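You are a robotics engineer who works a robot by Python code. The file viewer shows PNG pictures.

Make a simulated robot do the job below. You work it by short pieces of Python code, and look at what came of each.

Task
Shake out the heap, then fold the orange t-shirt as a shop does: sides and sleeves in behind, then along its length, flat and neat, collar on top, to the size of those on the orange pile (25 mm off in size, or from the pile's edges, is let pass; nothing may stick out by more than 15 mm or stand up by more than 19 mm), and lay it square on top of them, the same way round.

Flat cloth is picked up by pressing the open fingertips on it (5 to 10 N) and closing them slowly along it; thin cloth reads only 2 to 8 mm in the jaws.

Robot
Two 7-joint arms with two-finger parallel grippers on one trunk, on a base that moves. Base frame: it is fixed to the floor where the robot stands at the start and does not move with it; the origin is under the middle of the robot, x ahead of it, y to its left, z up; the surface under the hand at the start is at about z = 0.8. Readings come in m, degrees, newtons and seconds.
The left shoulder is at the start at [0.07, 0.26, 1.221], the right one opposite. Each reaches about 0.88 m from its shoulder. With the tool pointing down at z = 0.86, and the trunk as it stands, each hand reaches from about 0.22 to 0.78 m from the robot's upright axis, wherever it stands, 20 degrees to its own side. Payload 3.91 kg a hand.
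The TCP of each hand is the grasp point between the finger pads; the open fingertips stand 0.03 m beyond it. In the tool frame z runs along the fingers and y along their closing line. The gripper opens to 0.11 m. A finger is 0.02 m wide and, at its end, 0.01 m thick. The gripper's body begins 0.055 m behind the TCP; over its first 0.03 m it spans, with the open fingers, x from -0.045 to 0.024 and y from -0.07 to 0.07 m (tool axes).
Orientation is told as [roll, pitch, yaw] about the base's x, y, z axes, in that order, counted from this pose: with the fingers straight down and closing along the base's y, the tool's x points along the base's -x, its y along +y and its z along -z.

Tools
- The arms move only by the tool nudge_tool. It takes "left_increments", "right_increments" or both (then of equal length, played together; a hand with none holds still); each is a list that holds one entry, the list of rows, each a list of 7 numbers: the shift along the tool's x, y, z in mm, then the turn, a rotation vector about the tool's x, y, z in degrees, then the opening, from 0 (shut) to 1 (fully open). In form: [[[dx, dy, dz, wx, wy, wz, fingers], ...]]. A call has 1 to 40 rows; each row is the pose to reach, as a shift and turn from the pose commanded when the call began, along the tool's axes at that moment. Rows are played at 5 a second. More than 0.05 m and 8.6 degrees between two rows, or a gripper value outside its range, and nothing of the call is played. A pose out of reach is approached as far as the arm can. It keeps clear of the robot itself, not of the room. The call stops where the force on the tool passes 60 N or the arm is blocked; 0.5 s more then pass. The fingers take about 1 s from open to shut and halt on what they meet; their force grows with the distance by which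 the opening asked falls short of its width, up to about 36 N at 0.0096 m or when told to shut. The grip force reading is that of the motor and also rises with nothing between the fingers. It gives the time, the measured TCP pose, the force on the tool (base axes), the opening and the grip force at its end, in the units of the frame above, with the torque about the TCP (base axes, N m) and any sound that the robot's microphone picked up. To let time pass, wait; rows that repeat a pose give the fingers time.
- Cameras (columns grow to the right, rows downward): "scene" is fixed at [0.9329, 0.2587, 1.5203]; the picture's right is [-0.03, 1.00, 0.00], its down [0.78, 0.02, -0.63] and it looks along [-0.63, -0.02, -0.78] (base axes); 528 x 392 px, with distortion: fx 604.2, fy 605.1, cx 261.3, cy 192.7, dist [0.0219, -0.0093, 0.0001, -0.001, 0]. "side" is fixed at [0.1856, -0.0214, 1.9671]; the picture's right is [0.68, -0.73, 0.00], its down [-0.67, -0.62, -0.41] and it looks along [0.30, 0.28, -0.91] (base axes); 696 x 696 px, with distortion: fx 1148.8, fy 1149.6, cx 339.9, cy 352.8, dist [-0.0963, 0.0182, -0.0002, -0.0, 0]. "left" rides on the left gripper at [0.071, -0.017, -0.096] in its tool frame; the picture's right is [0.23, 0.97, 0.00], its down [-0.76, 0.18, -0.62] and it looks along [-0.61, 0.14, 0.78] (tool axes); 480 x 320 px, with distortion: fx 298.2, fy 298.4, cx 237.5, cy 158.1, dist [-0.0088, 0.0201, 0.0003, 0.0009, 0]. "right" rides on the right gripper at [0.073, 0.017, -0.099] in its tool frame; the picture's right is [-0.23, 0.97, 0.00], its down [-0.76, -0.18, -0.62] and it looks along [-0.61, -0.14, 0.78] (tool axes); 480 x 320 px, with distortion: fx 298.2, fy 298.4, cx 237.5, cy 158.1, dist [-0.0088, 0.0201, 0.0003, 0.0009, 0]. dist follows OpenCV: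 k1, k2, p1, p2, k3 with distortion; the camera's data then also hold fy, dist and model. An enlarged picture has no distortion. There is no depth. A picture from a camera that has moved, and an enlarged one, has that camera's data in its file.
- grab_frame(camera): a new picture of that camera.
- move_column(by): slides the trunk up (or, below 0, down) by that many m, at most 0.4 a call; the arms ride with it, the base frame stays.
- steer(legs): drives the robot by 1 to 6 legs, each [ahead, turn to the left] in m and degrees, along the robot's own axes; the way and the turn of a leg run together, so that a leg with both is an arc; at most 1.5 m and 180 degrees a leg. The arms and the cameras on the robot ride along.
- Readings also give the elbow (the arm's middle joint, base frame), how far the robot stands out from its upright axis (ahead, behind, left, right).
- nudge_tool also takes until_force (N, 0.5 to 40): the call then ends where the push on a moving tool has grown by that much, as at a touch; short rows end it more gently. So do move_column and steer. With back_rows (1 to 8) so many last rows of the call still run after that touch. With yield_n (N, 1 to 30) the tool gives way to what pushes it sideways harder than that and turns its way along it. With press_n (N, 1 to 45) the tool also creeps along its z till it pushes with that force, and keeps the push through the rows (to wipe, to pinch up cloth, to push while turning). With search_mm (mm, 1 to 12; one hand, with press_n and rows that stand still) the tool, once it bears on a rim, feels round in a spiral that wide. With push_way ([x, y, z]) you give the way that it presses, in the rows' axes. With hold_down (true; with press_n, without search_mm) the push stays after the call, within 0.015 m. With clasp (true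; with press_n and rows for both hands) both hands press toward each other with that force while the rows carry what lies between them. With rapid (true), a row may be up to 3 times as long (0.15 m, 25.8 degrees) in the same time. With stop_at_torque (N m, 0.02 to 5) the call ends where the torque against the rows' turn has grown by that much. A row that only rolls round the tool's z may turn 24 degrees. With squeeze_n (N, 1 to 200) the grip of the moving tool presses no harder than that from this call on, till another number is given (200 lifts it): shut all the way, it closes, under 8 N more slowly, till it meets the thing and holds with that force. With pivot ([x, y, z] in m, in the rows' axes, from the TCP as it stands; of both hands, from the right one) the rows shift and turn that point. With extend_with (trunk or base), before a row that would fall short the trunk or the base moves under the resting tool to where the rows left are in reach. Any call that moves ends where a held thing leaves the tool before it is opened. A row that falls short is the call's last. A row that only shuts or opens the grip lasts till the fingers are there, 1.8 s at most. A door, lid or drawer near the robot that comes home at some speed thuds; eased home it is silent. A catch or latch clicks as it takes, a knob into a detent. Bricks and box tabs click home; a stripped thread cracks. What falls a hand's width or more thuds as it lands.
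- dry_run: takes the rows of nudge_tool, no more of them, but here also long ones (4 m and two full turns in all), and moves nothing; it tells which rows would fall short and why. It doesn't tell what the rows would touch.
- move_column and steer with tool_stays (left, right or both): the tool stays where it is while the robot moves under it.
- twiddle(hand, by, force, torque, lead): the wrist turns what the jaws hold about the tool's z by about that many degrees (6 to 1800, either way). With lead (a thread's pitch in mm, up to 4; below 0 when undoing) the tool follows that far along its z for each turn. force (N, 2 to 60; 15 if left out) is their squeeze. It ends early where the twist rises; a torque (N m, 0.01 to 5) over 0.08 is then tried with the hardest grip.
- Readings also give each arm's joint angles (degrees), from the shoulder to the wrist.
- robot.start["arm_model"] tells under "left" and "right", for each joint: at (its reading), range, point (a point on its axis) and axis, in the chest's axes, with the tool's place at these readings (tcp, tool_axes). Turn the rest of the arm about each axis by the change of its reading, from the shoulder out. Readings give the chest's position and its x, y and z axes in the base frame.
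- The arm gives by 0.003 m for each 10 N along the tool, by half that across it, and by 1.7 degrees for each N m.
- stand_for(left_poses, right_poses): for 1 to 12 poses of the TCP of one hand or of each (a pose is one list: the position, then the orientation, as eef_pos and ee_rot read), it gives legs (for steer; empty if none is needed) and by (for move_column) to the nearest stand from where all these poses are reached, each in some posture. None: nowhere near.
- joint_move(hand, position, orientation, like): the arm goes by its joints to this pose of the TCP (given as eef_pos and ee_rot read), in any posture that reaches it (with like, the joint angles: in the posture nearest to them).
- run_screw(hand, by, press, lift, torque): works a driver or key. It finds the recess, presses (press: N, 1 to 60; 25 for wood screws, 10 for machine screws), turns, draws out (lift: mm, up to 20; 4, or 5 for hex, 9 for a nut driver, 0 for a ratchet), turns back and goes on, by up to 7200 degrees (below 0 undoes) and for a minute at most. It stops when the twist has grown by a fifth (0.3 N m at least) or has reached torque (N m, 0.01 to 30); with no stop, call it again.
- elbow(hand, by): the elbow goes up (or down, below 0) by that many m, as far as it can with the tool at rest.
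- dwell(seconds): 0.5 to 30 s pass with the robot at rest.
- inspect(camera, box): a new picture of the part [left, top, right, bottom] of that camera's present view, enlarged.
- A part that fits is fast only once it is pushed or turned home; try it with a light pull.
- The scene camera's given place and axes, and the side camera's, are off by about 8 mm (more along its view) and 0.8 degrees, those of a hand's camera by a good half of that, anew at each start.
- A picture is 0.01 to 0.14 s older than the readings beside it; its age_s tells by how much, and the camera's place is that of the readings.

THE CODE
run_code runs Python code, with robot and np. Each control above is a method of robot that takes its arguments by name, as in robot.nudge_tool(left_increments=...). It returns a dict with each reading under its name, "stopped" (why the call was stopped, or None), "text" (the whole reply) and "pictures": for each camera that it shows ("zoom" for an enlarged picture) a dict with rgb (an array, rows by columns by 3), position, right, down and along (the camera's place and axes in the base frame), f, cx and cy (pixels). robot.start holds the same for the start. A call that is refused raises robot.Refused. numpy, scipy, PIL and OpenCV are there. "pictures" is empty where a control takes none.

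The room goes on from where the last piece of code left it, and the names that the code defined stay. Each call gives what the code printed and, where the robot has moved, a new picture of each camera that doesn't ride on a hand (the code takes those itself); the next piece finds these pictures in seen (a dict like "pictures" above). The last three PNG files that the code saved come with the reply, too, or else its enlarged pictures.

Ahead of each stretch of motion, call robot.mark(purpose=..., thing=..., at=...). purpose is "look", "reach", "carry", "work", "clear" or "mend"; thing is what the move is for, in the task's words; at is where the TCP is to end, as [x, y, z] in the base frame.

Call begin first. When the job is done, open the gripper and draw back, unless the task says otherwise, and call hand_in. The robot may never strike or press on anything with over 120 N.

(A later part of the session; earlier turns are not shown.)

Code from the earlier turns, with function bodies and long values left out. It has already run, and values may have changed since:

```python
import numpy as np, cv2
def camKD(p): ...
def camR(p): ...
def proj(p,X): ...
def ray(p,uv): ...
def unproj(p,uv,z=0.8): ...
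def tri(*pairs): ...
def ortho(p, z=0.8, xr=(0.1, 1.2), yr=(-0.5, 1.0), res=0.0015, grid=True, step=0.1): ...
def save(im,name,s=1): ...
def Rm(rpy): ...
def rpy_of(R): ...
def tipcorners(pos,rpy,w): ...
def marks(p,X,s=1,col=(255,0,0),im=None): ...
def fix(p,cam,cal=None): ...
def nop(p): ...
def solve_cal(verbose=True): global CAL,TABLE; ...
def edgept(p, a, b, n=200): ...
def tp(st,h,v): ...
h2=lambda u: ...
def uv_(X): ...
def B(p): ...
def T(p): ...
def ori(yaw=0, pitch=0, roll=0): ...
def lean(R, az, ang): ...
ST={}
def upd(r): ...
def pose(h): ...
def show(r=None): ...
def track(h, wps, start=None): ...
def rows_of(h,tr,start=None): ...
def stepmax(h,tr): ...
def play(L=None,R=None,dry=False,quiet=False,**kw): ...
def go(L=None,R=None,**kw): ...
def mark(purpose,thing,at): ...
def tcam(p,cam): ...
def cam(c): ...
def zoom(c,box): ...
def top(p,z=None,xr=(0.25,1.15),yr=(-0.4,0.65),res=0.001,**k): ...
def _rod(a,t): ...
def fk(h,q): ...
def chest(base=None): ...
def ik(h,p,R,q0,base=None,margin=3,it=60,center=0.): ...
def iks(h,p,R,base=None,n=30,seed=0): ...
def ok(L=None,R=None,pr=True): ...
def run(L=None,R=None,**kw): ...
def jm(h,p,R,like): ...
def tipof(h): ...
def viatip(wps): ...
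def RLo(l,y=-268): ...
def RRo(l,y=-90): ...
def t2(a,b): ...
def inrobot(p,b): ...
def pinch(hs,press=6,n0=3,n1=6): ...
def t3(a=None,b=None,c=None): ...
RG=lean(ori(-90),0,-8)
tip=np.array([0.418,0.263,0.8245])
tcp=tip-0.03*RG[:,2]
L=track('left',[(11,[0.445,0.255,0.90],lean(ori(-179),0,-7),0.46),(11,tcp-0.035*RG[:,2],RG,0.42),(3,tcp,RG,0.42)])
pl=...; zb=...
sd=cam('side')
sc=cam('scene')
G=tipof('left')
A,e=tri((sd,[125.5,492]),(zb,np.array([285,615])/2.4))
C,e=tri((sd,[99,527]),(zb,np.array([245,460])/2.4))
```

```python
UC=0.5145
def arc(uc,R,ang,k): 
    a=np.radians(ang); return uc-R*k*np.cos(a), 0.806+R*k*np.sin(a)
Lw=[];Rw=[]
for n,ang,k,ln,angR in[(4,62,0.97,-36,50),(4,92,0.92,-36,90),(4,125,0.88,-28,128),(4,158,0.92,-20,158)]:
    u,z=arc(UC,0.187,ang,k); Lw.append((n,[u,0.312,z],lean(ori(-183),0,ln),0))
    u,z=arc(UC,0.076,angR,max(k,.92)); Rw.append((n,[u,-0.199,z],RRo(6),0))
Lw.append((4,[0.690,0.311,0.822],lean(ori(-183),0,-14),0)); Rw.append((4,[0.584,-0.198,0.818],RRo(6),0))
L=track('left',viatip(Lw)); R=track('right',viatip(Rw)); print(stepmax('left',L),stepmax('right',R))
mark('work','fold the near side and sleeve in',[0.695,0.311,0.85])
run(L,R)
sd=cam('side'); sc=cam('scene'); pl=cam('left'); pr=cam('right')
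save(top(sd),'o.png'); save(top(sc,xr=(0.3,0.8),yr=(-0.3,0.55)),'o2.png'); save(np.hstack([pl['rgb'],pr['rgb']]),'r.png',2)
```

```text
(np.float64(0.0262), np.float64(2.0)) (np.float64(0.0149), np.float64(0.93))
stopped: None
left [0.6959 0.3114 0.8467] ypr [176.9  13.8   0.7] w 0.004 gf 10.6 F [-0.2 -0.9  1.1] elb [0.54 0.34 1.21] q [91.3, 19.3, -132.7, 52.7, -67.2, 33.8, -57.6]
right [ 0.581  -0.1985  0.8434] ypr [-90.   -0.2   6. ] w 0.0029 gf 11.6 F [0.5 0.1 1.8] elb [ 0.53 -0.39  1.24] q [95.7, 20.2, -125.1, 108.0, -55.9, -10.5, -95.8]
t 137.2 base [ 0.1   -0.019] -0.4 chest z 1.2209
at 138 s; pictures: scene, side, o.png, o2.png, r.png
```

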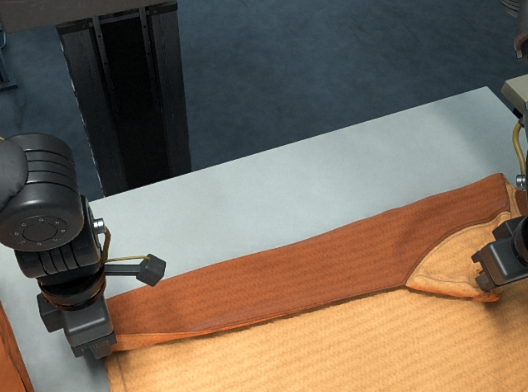

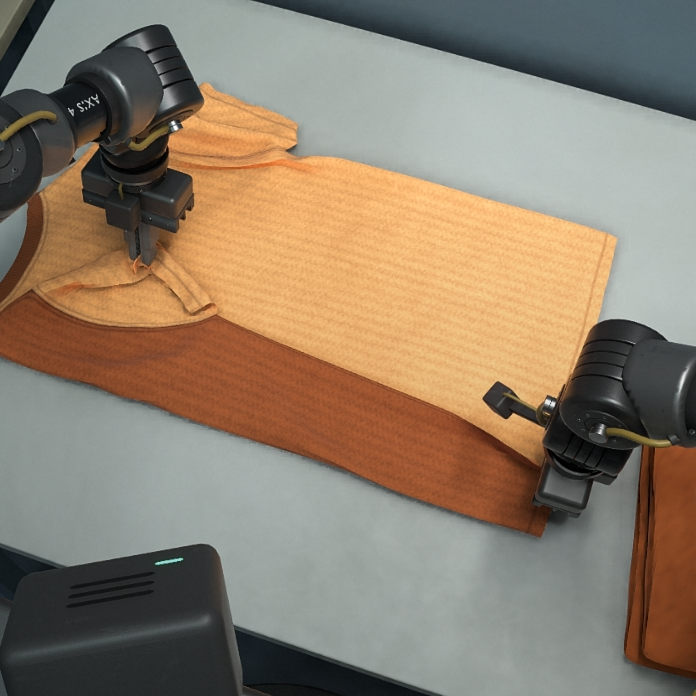

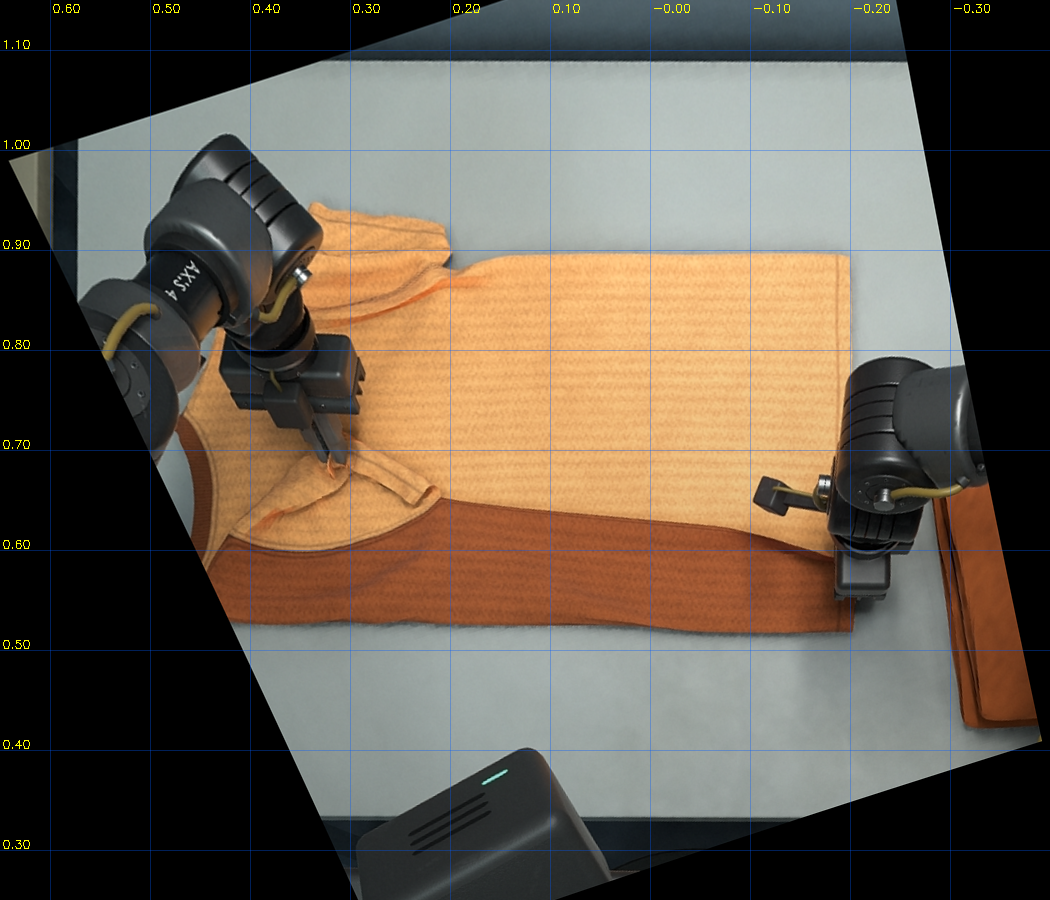

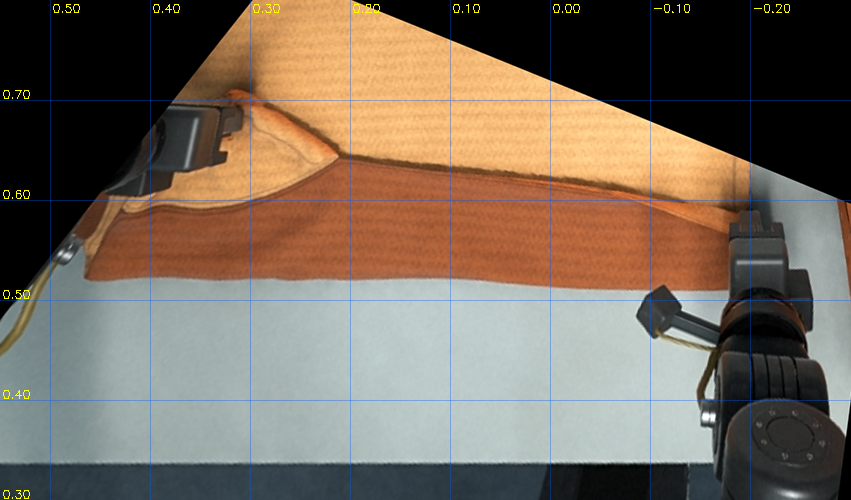

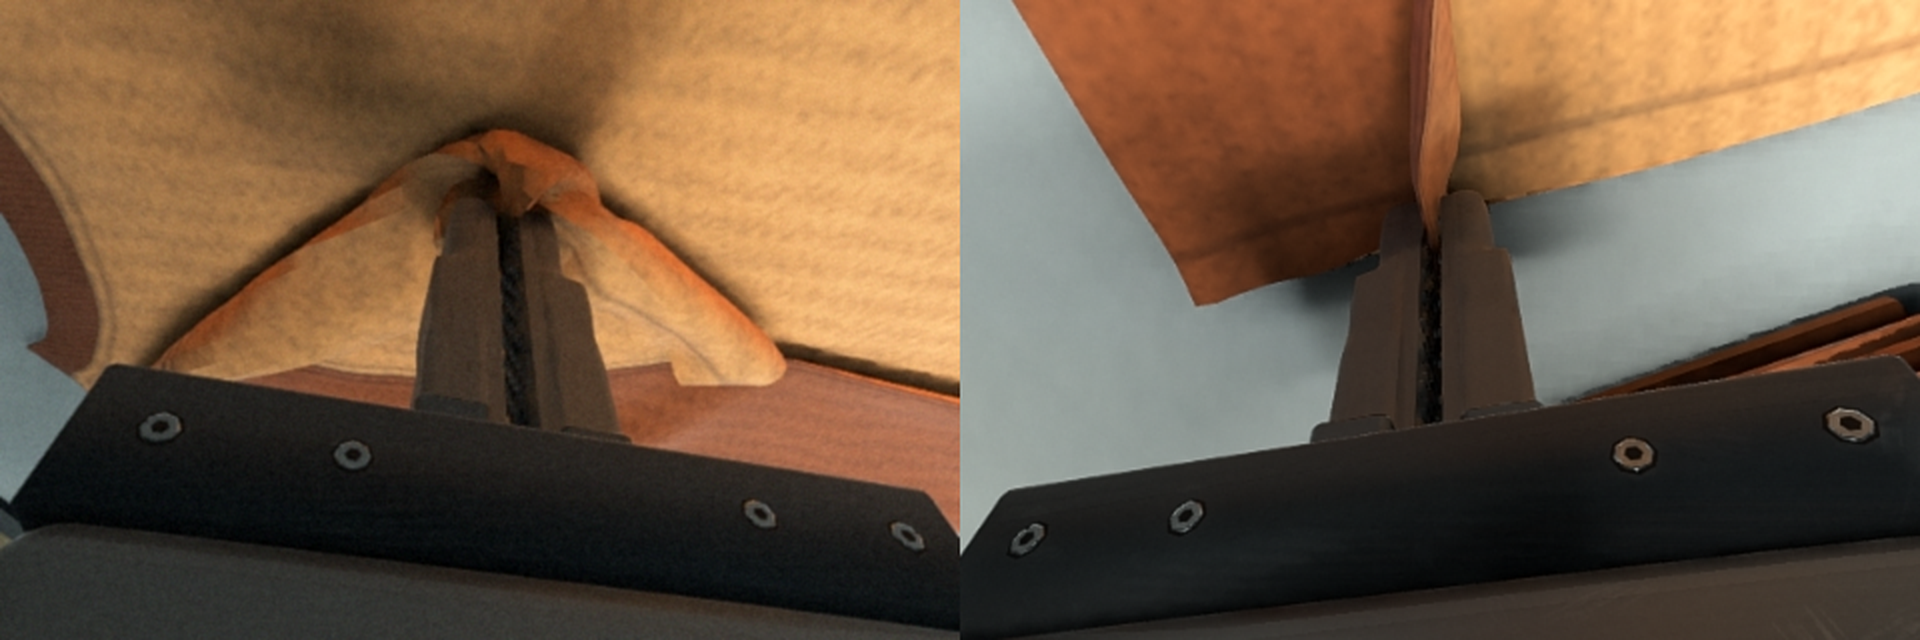

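```python
pL,RLc=pose('left'); pR,RRc=pose('right')
L=track('left',[(2,pL+[0.006,0,-0.002],None,0),(2,pL+[0.008,0,-0.002],None,0.16),(4,pL+[0.05,0,0.006],lean(ori(-183),0,-2),0.16),(6,[0.76,0.44,1.03],lean(ori(-186),0,14),0.4)])
R=track('right',[(2,pR+[0.010,0,-0.004],None,0),(2,pR+[0.012,0,-0.004],None,0.25),(4,pR+[0.04,0,0.012],None,0.25),(6,[0.70,-0.27,1.02],RRo(10),0.4)])
mark('clear','t-shirt',[0.76,0.44,1.03])
run(L,R)
sd=cam('side'); sc=cam('scene'); pl=cam('left'); pr=cam('right')
save(top(sd),'o.png'); save(np.hstack([pl['rgb'],pr['rgb']]),'r.png',2)
zb=zoom('scene',[370,160,528,330]); save(zb['rgb'],'z2.png',2.4)
```

```text
Traceback (most recent call last):
  File "code54", line 6, in <module>
    run(L,R)
    ~~~^^^^^
Refused: row 13 steps farther than a row can; nothing moved
at 139 s; pictures: scene, side
```

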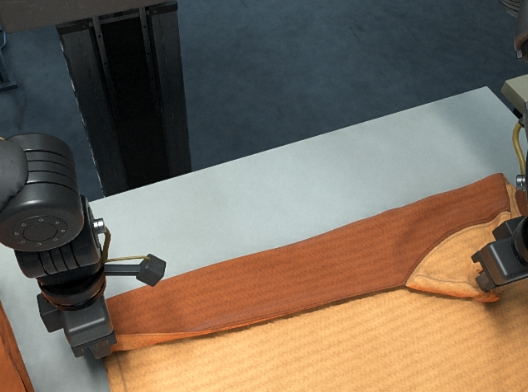

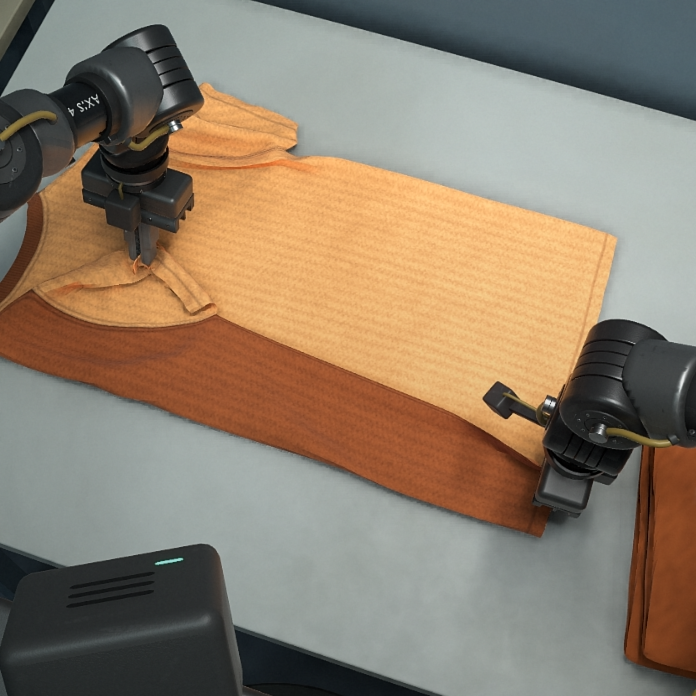

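```python
L=track('left',[(2,pL+[0.006,0,-0.002],None,0),(2,pL+[0.008,0,-0.002],None,0.16),(4,pL+[0.05,0,0.006],lean(ori(-183),0,-2),0.16),(8,[0.76,0.44,1.03],lean(ori(-186),0,14),0.4)])
R=track('right',[(2,pR+[0.010,0,-0.004],None,0),(2,pR+[0.012,0,-0.004],None,0.25),(4,pR+[0.04,0,0.012],None,0.25),(8,[0.70,-0.27,1.02],RRo(10),0.4)])
mark('clear','t-shirt',[0.76,0.44,1.03])
run(L,R)
sd=cam('side'); sc=cam('scene'); pl=cam('left'); pr=cam('right')
save(top(sd),'o.png'); save(np.hstack([pl['rgb'],pr['rgb']]),'r.png',2)
zb=zoom('scene',[370,160,528,330]); save(zb['rgb'],'z2.png',2.4)
```

```text
stopped: None
left [0.7597 0.4401 1.0298] ypr [173.9 -13.8  -1.4] w 0.0439 gf 0.1 F [-0.3 -0.6  0.6] elb [0.46 0.46 1.32] q [111.2, 41.1, -124.0, 65.6, -65.2, 16.7, -68.9]
right [ 0.6997 -0.2698  1.0205] ypr [-89.9   0.3  10. ] w 0.0437 gf 0.0 F [0.5 0.1 0.4] elb [ 0.49 -0.43  1.35] q [114.7, 25.9, -123.3, 92.5, -62.9, 11.9, -115.0]
t 143.1 base [ 0.1   -0.019] -0.5 chest z 1.2214
at 143 s; pictures: scene, side, o.png, r.png, z2.png
```

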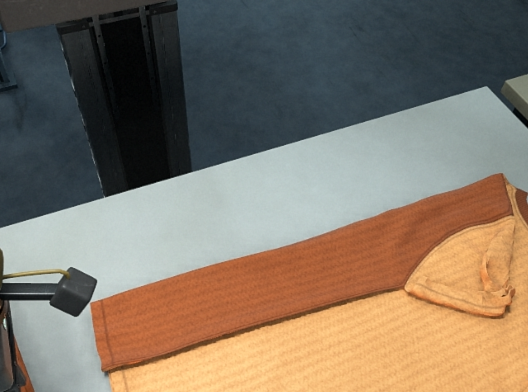

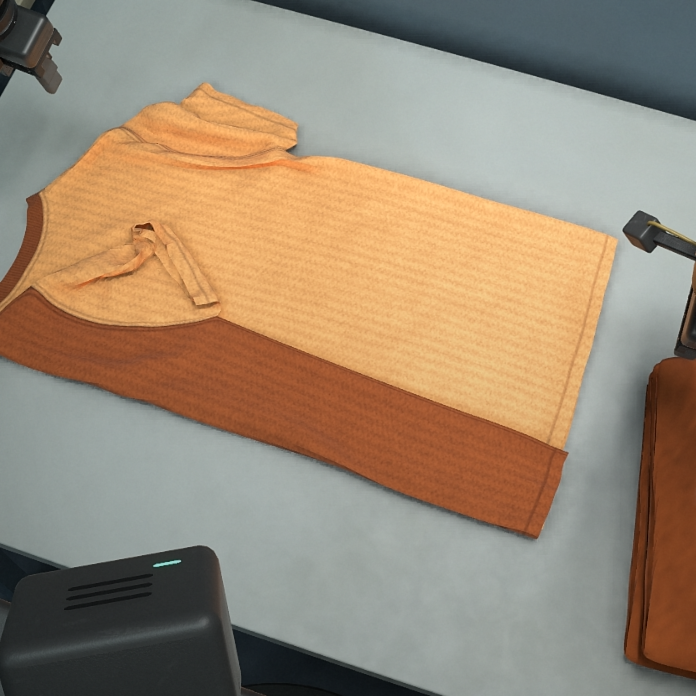

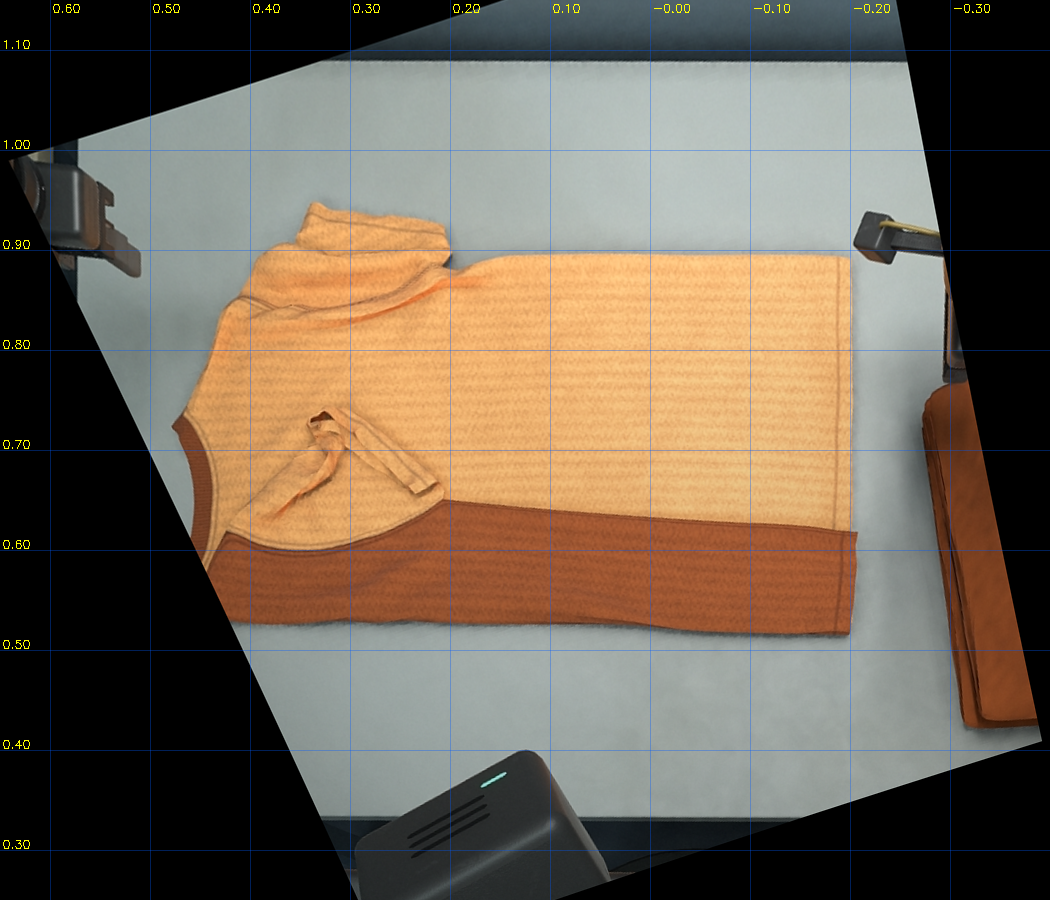

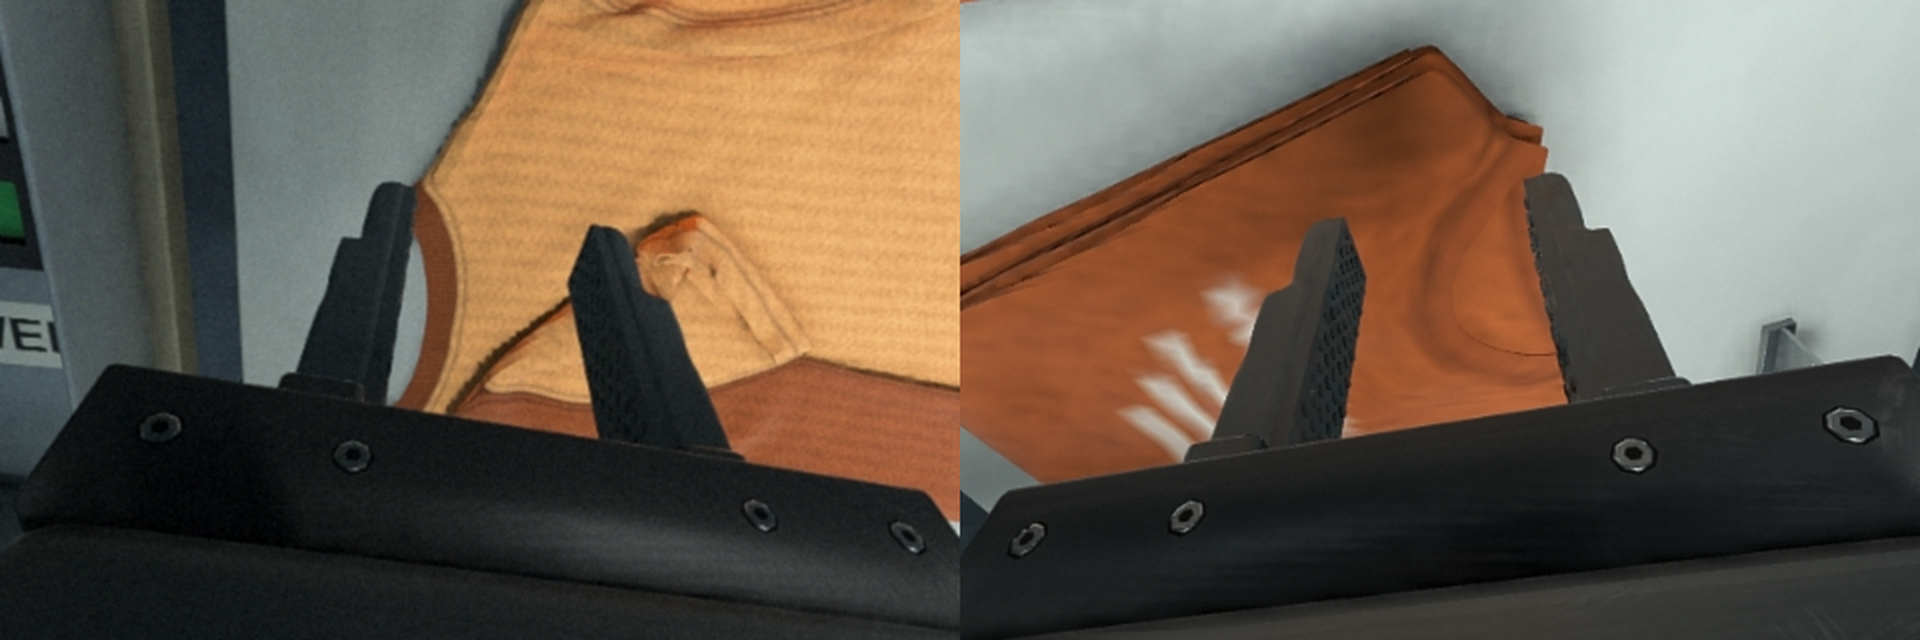

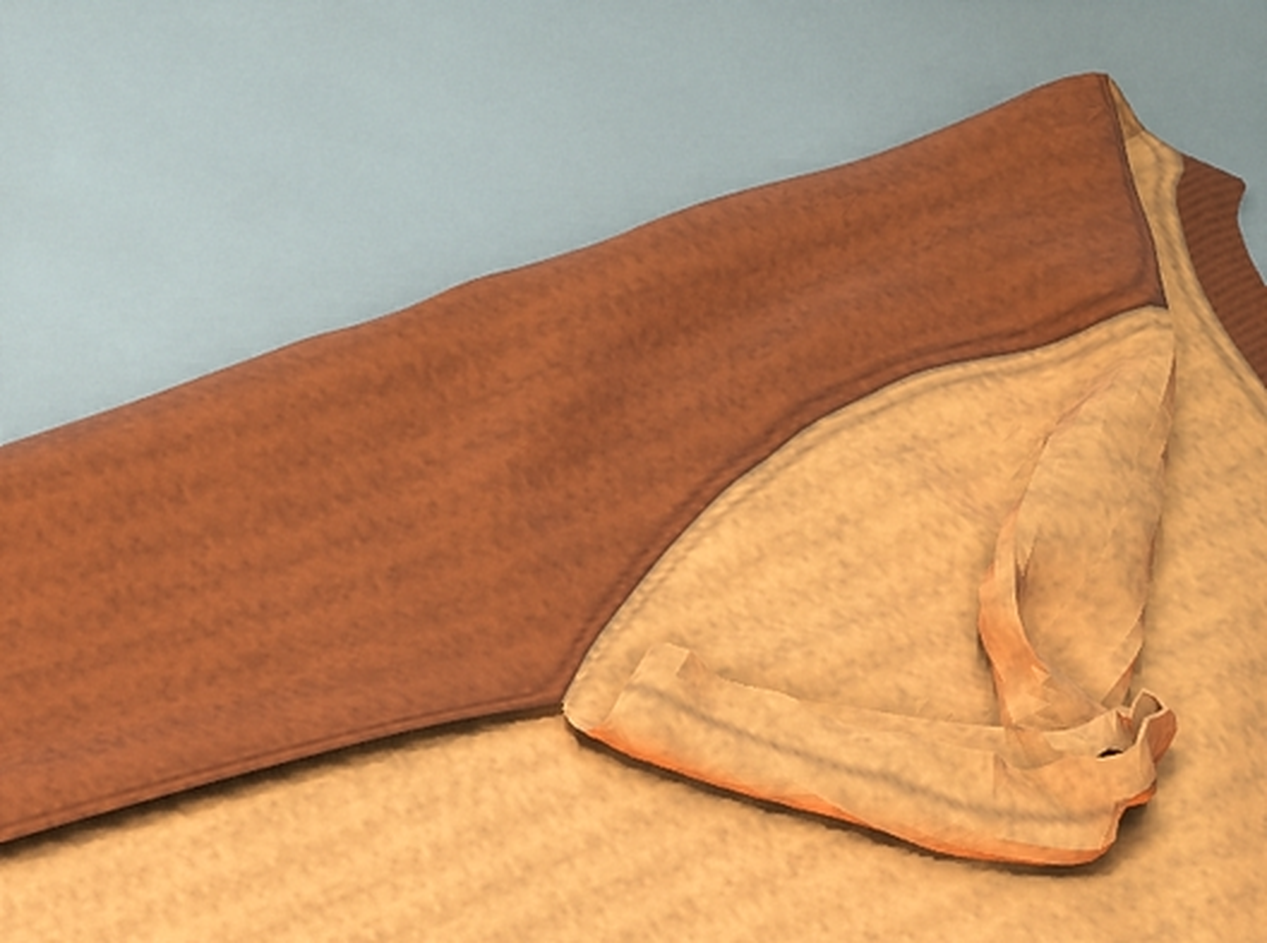

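```python
za=zoom('side',[85,200,225,340]); zb=zoom('scene',[440,240,528,325]); zl=zoom('left',[290,90,420,200])
save(za['rgb'],'z1.png',1.8); save(zb['rgb'],'z2.png',2.4); save(zl['rgb'],'z3.png',3)
```

```text
at 143 s; pictures: z1.png, z2.png, z3.png
```

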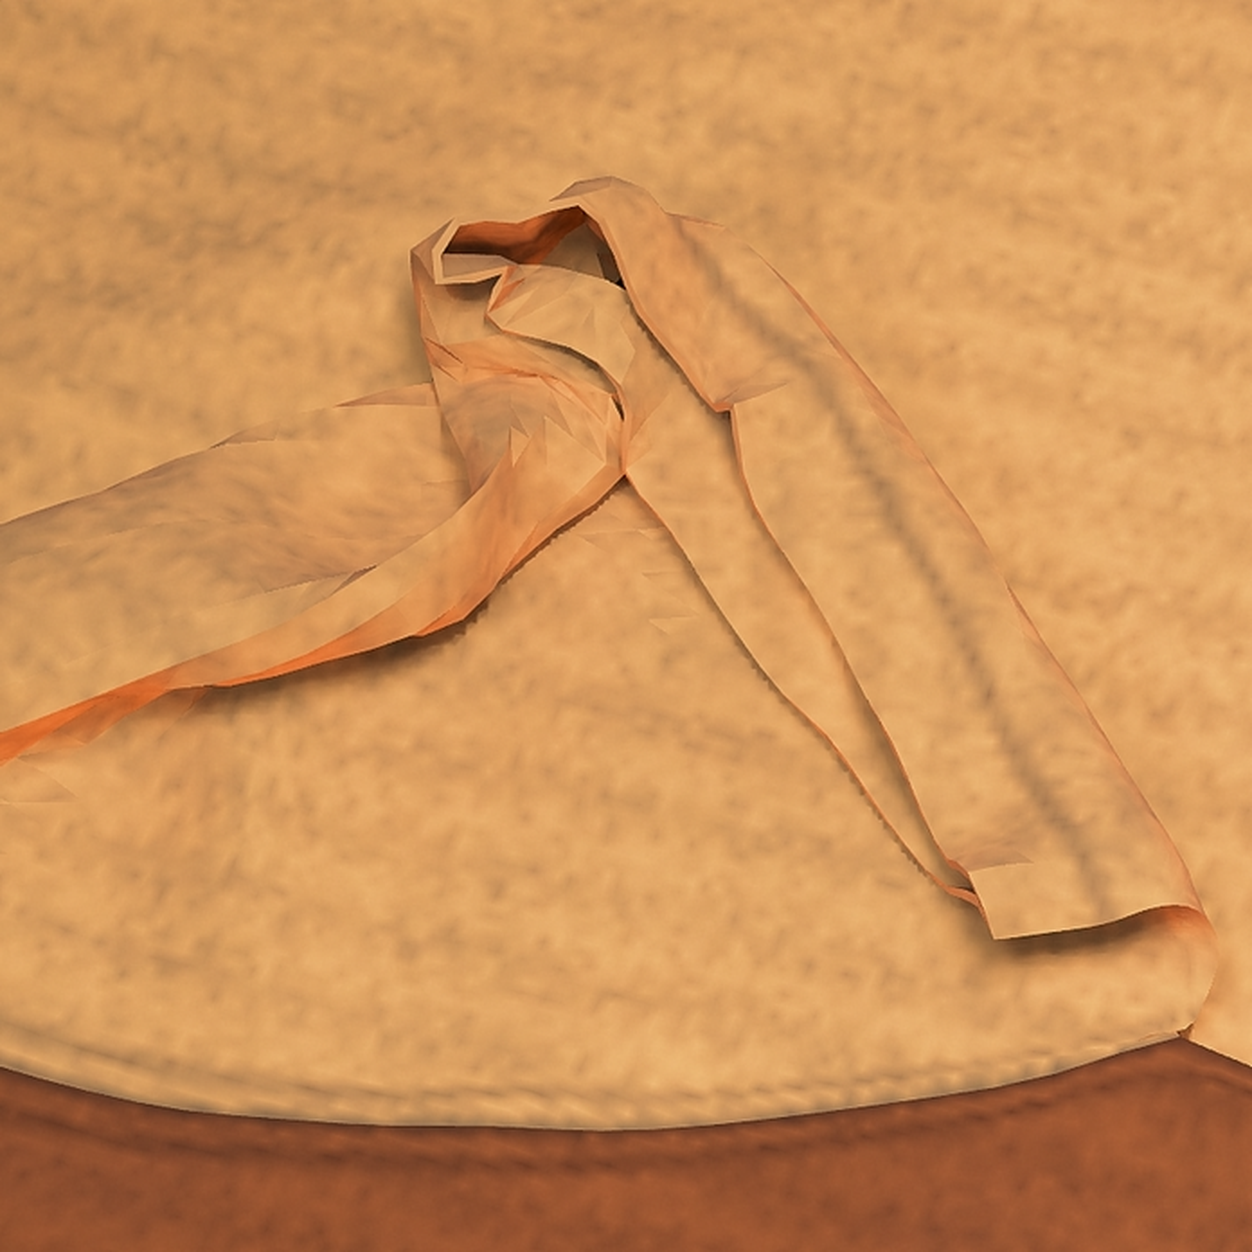

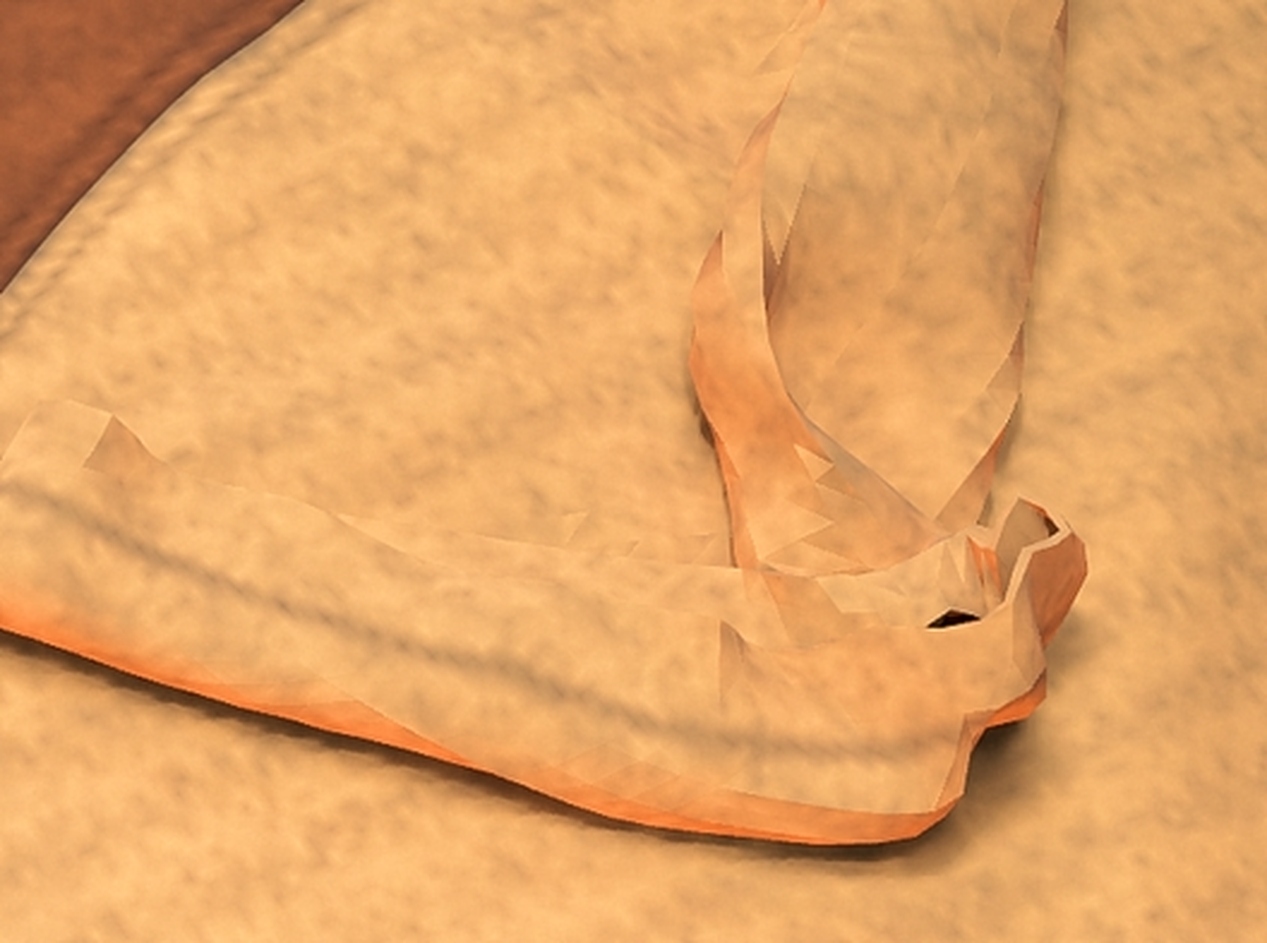

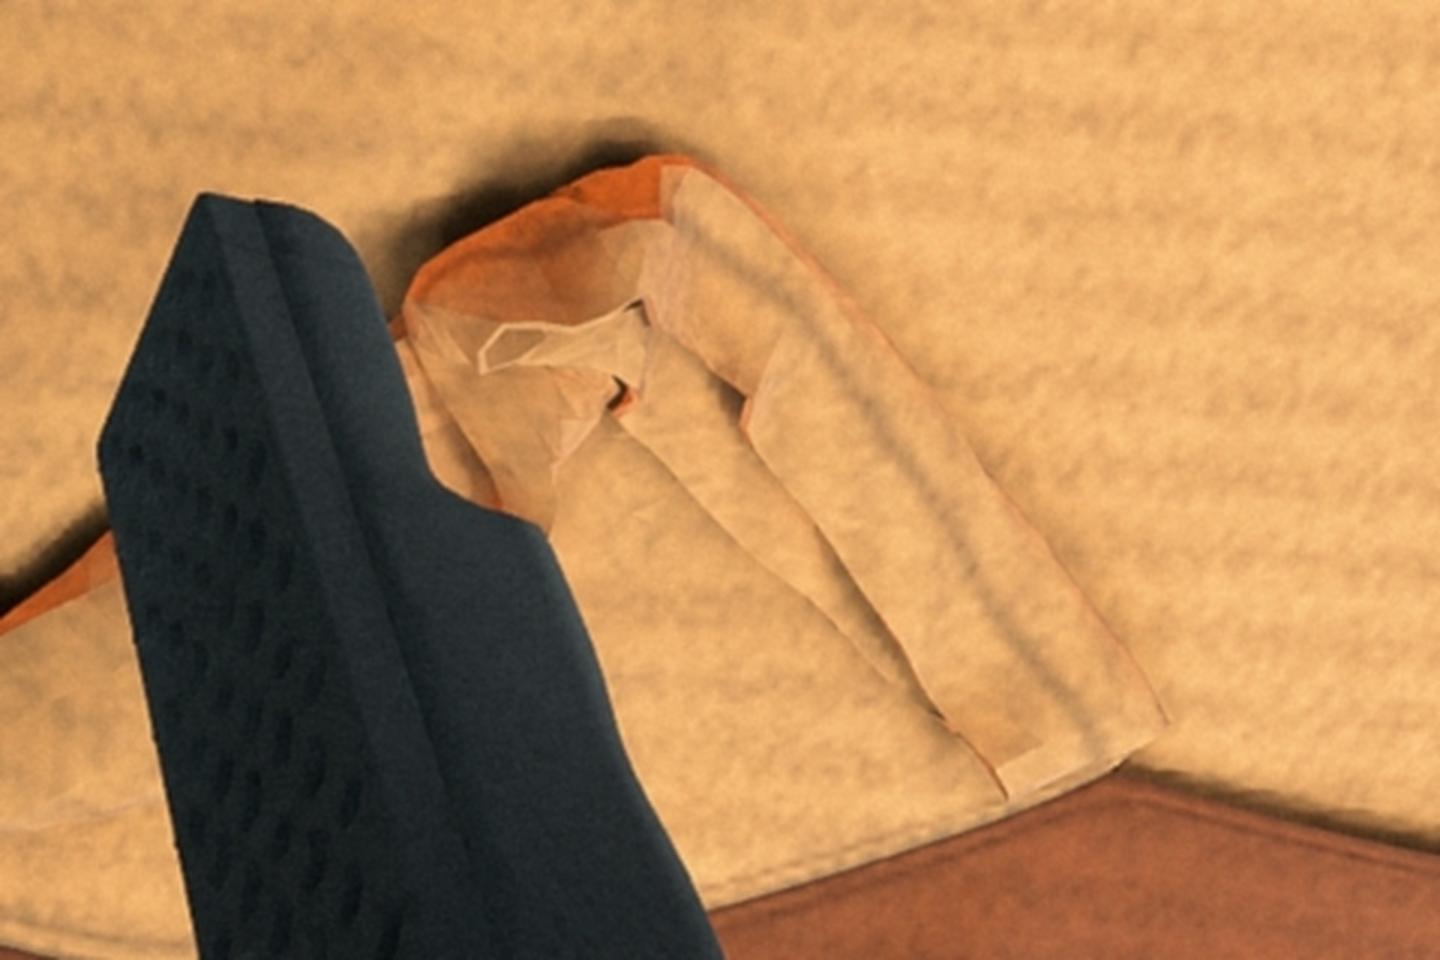

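```python
for n,a,b,c in [('corner',[437,280],[1020,498],[483,372]),('c2',[453,220],[1060,530],[505,325]),('c3',[582,205],[1010,610],[645,300]),('kink',[725,408],[722,622],[747,415]),('low',[995,938],[62,400],[1007,797]),('inner',[626,472],[760,565],[618,415]),
  ('top edge',[420,635],[700,290],None),('fold far',[680,215],[935,815],[670,160]),('fold left',[412,252],[1087,560],[410,295])]:
    print(n,t3(a,b,c))
sd=cam('side'); sc=cam('scene')
print('armpit',tri((sd,[219,316.5]),(sc,[405,289])),'hem corner',tri((sd,[568,453]),(sc,[102,370])),'crease hem',tri((sd,[537,538]),(sc,[91,303])),'shoulder',tri((sd,[32,289]),(sc,[515,215])))
save(top(za,z=0.815,xr=(0.63,0.78),yr=(0.2,0.38),res=0.00017,step=0.02),'o.png')
```

```text
corner (array([0.7091, 0.328 , 0.8329]), array([0.2, 0.6, 0.5]))
c2 (array([0.7162, 0.3279, 0.8361]), array([0.6, 1.2, 1. ]))
c3 (array([0.7228, 0.3126, 0.839 ]), array([0.5, 0.3, 0.5]))
kink (array([0.7063, 0.2883, 0.8265]), array([0.3, 0.6, 0.7]))
low (array([0.6494, 0.2308, 0.8226]), array([1.4, 1.6, 0.9]))
inner (array([0.6993, 0.3014, 0.8168]), array([1.3, 1.5, 1.1]))
top edge (array([0.6654, 0.3146, 0.8236]), array([0.7, 0.7]))
fold far (array([0.7355, 0.3048, 0.8169]), array([2.9, 2.5, 1.1]))
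fold left (array([0.716 , 0.3364, 0.8238]), array([0.4, 0.5, 0.4]))
armpit (array([0.65042725, 0.20547427, 0.80672122]), [0.0013766219201166304, 0.0013766219201165931]) hem corner (array([ 0.61264627, -0.20500724,  0.81615017]), [0.0011304382813495507, 0.0011304382813496193]) crease hem (array([ 0.51412017, -0.19730731,  0.8117616 ]), [0.0009625939628137886, 0.0009625939628137606]) shoulder (array([0.60979915, 0.41449966, 0.8229564 ]), [0.0021184677579589115, 0.0021184677579589514])
at 143 s; pictures: o.png
```

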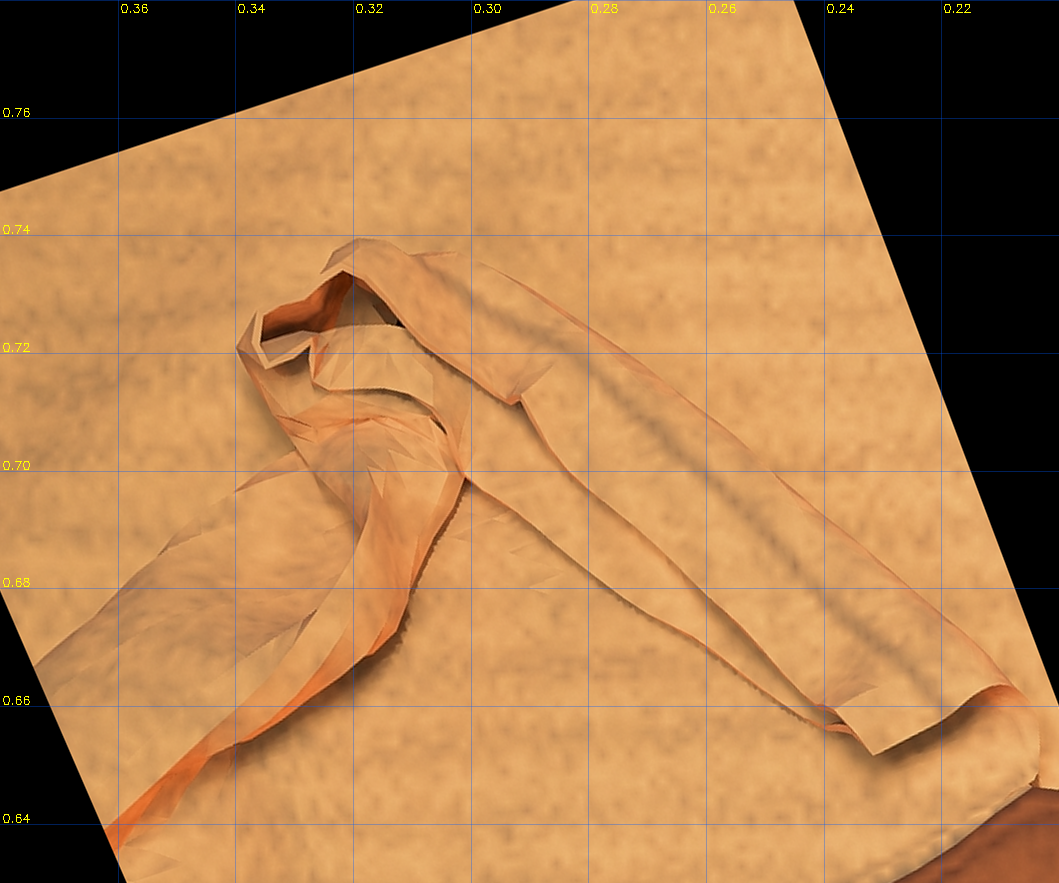

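```python
RG=lean(ori(-80),0,4)
tip=np.array([0.7145,0.3245,0.8245]); tcp=tip-0.03*RG[:,2]
mark('mend','near sleeve of the t-shirt',tcp)
run(track('left',[(13,tcp-0.04*RG[:,2],RG,0.27)]),None)
pl=cam('left')
im=marks(pl,np.array([[0.7091,0.328,0.8329],[0.7162,0.3279,0.8361],[0.7228,0.3126,0.839]]),s=2,col=(0,255,0))
save(marks(pl,np.array([tip+RG@[x,y,0] for x in(-.009,.009) for y in(-.015,.015)]),s=2,im=im),'l0.png')
```

```text
stopped: None
left [0.7101 0.325  0.8946] ypr [-80.1   0.7   3.9] w 0.0302 gf 0.1 F [-0.3 -0.4  0.1] elb [0.49 0.44 1.22] q [91.1, 36.4, -106.2, 74.6, -72.1, 2.4, 49.2]
right [ 0.6997 -0.2694  1.02  ] ypr [-89.9   0.3  10. ] w 0.0437 gf 0.0 F [ 0.3 -0.   0.8] elb [ 0.49 -0.43  1.35] q [114.7, 25.8, -123.3, 92.5, -63.0, 11.9, -114.9]
t 146.9 base [ 0.1   -0.019] -0.4 chest z 1.2203
at 147 s; pictures: scene, side, l0.png
```

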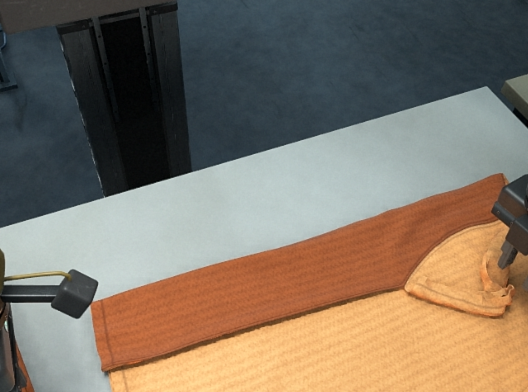

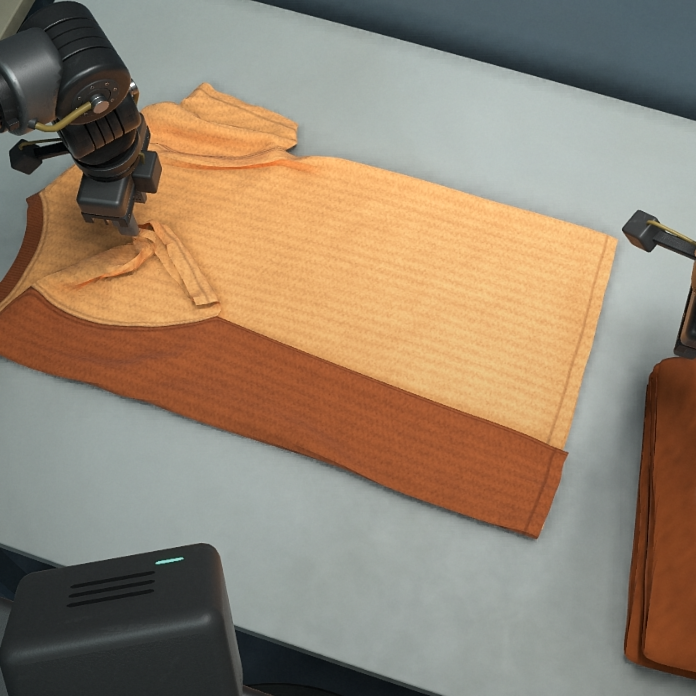

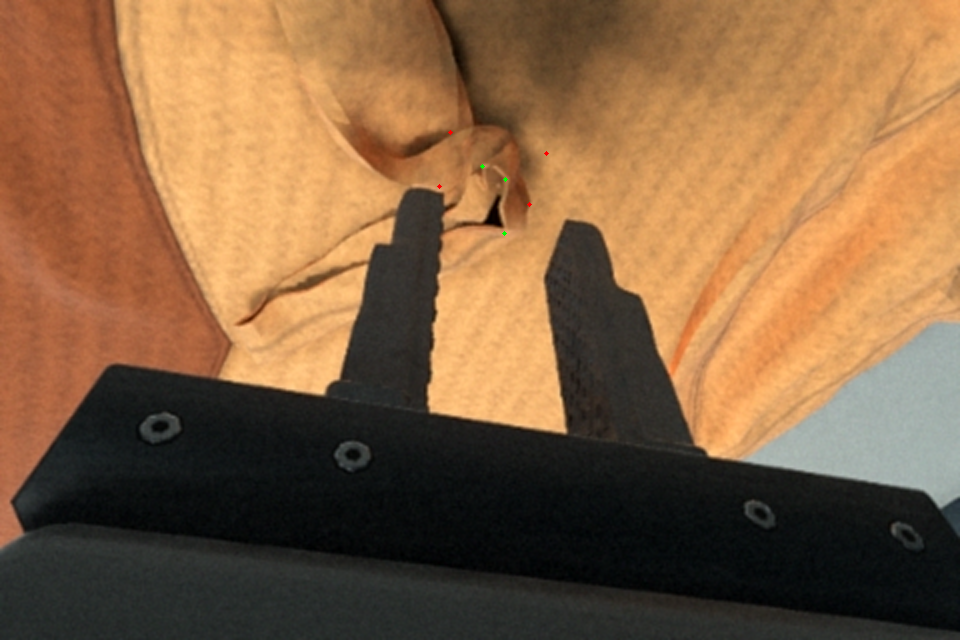

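```python
tip=np.array([0.7155,0.324,0.8225]); tcp=tip-0.03*RG[:,2]
run(track('left',[(3,tcp,RG,0.27),(3,None,None,0),(2,None,None,0)]),None,quiet=True); print(ST['left_grip_width'])
if ST['left_grip_width']>0.0015:
    mark('mend','near sleeve of the t-shirt',[0.745,0.318,0.85])
    run(track('left',viatip([(4,[0.722,0.322,0.868],lean(ori(-105),-40,12),0),(4,[0.742,0.318,0.85],lean(ori(-128),-40,22),0),(3,[0.747,0.317,0.824],lean(ori(-128),-40,22),0)])),None)
    pl=cam('left'); save(pl['rgb'],'l.png',2)
    za=zoom('side',[60,190,240,370]); zb=zoom('scene',[400,190,528,340]); save(za['rgb'],'z1.png',1.5); save(zb['rgb'],'z2.png',2)
```

```text
0.0029
stopped: None
left [0.7399 0.3235 0.8468] ypr [-127.9    0.7   22.2] w 0.0029 gf 35.9 F [-0.4 -0.7  0.9] elb [0.46 0.47 1.19] q [85.2, 43.5, -110.0, 76.2, -44.4, 3.9, -2.4]
right [ 0.7    -0.2693  1.0199] ypr [-89.9   0.3  10. ] w 0.0437 gf 0.1 F [ 0.5 -0.1  0.6] elb [ 0.49 -0.43  1.35] q [114.6, 25.8, -123.3, 92.5, -62.9, 11.8, -114.9]
t 157.7 base [ 0.1   -0.019] -0.4 chest z 1.2213
at 158 s; pictures: scene, side, l.png, z1.png, z2.png
```

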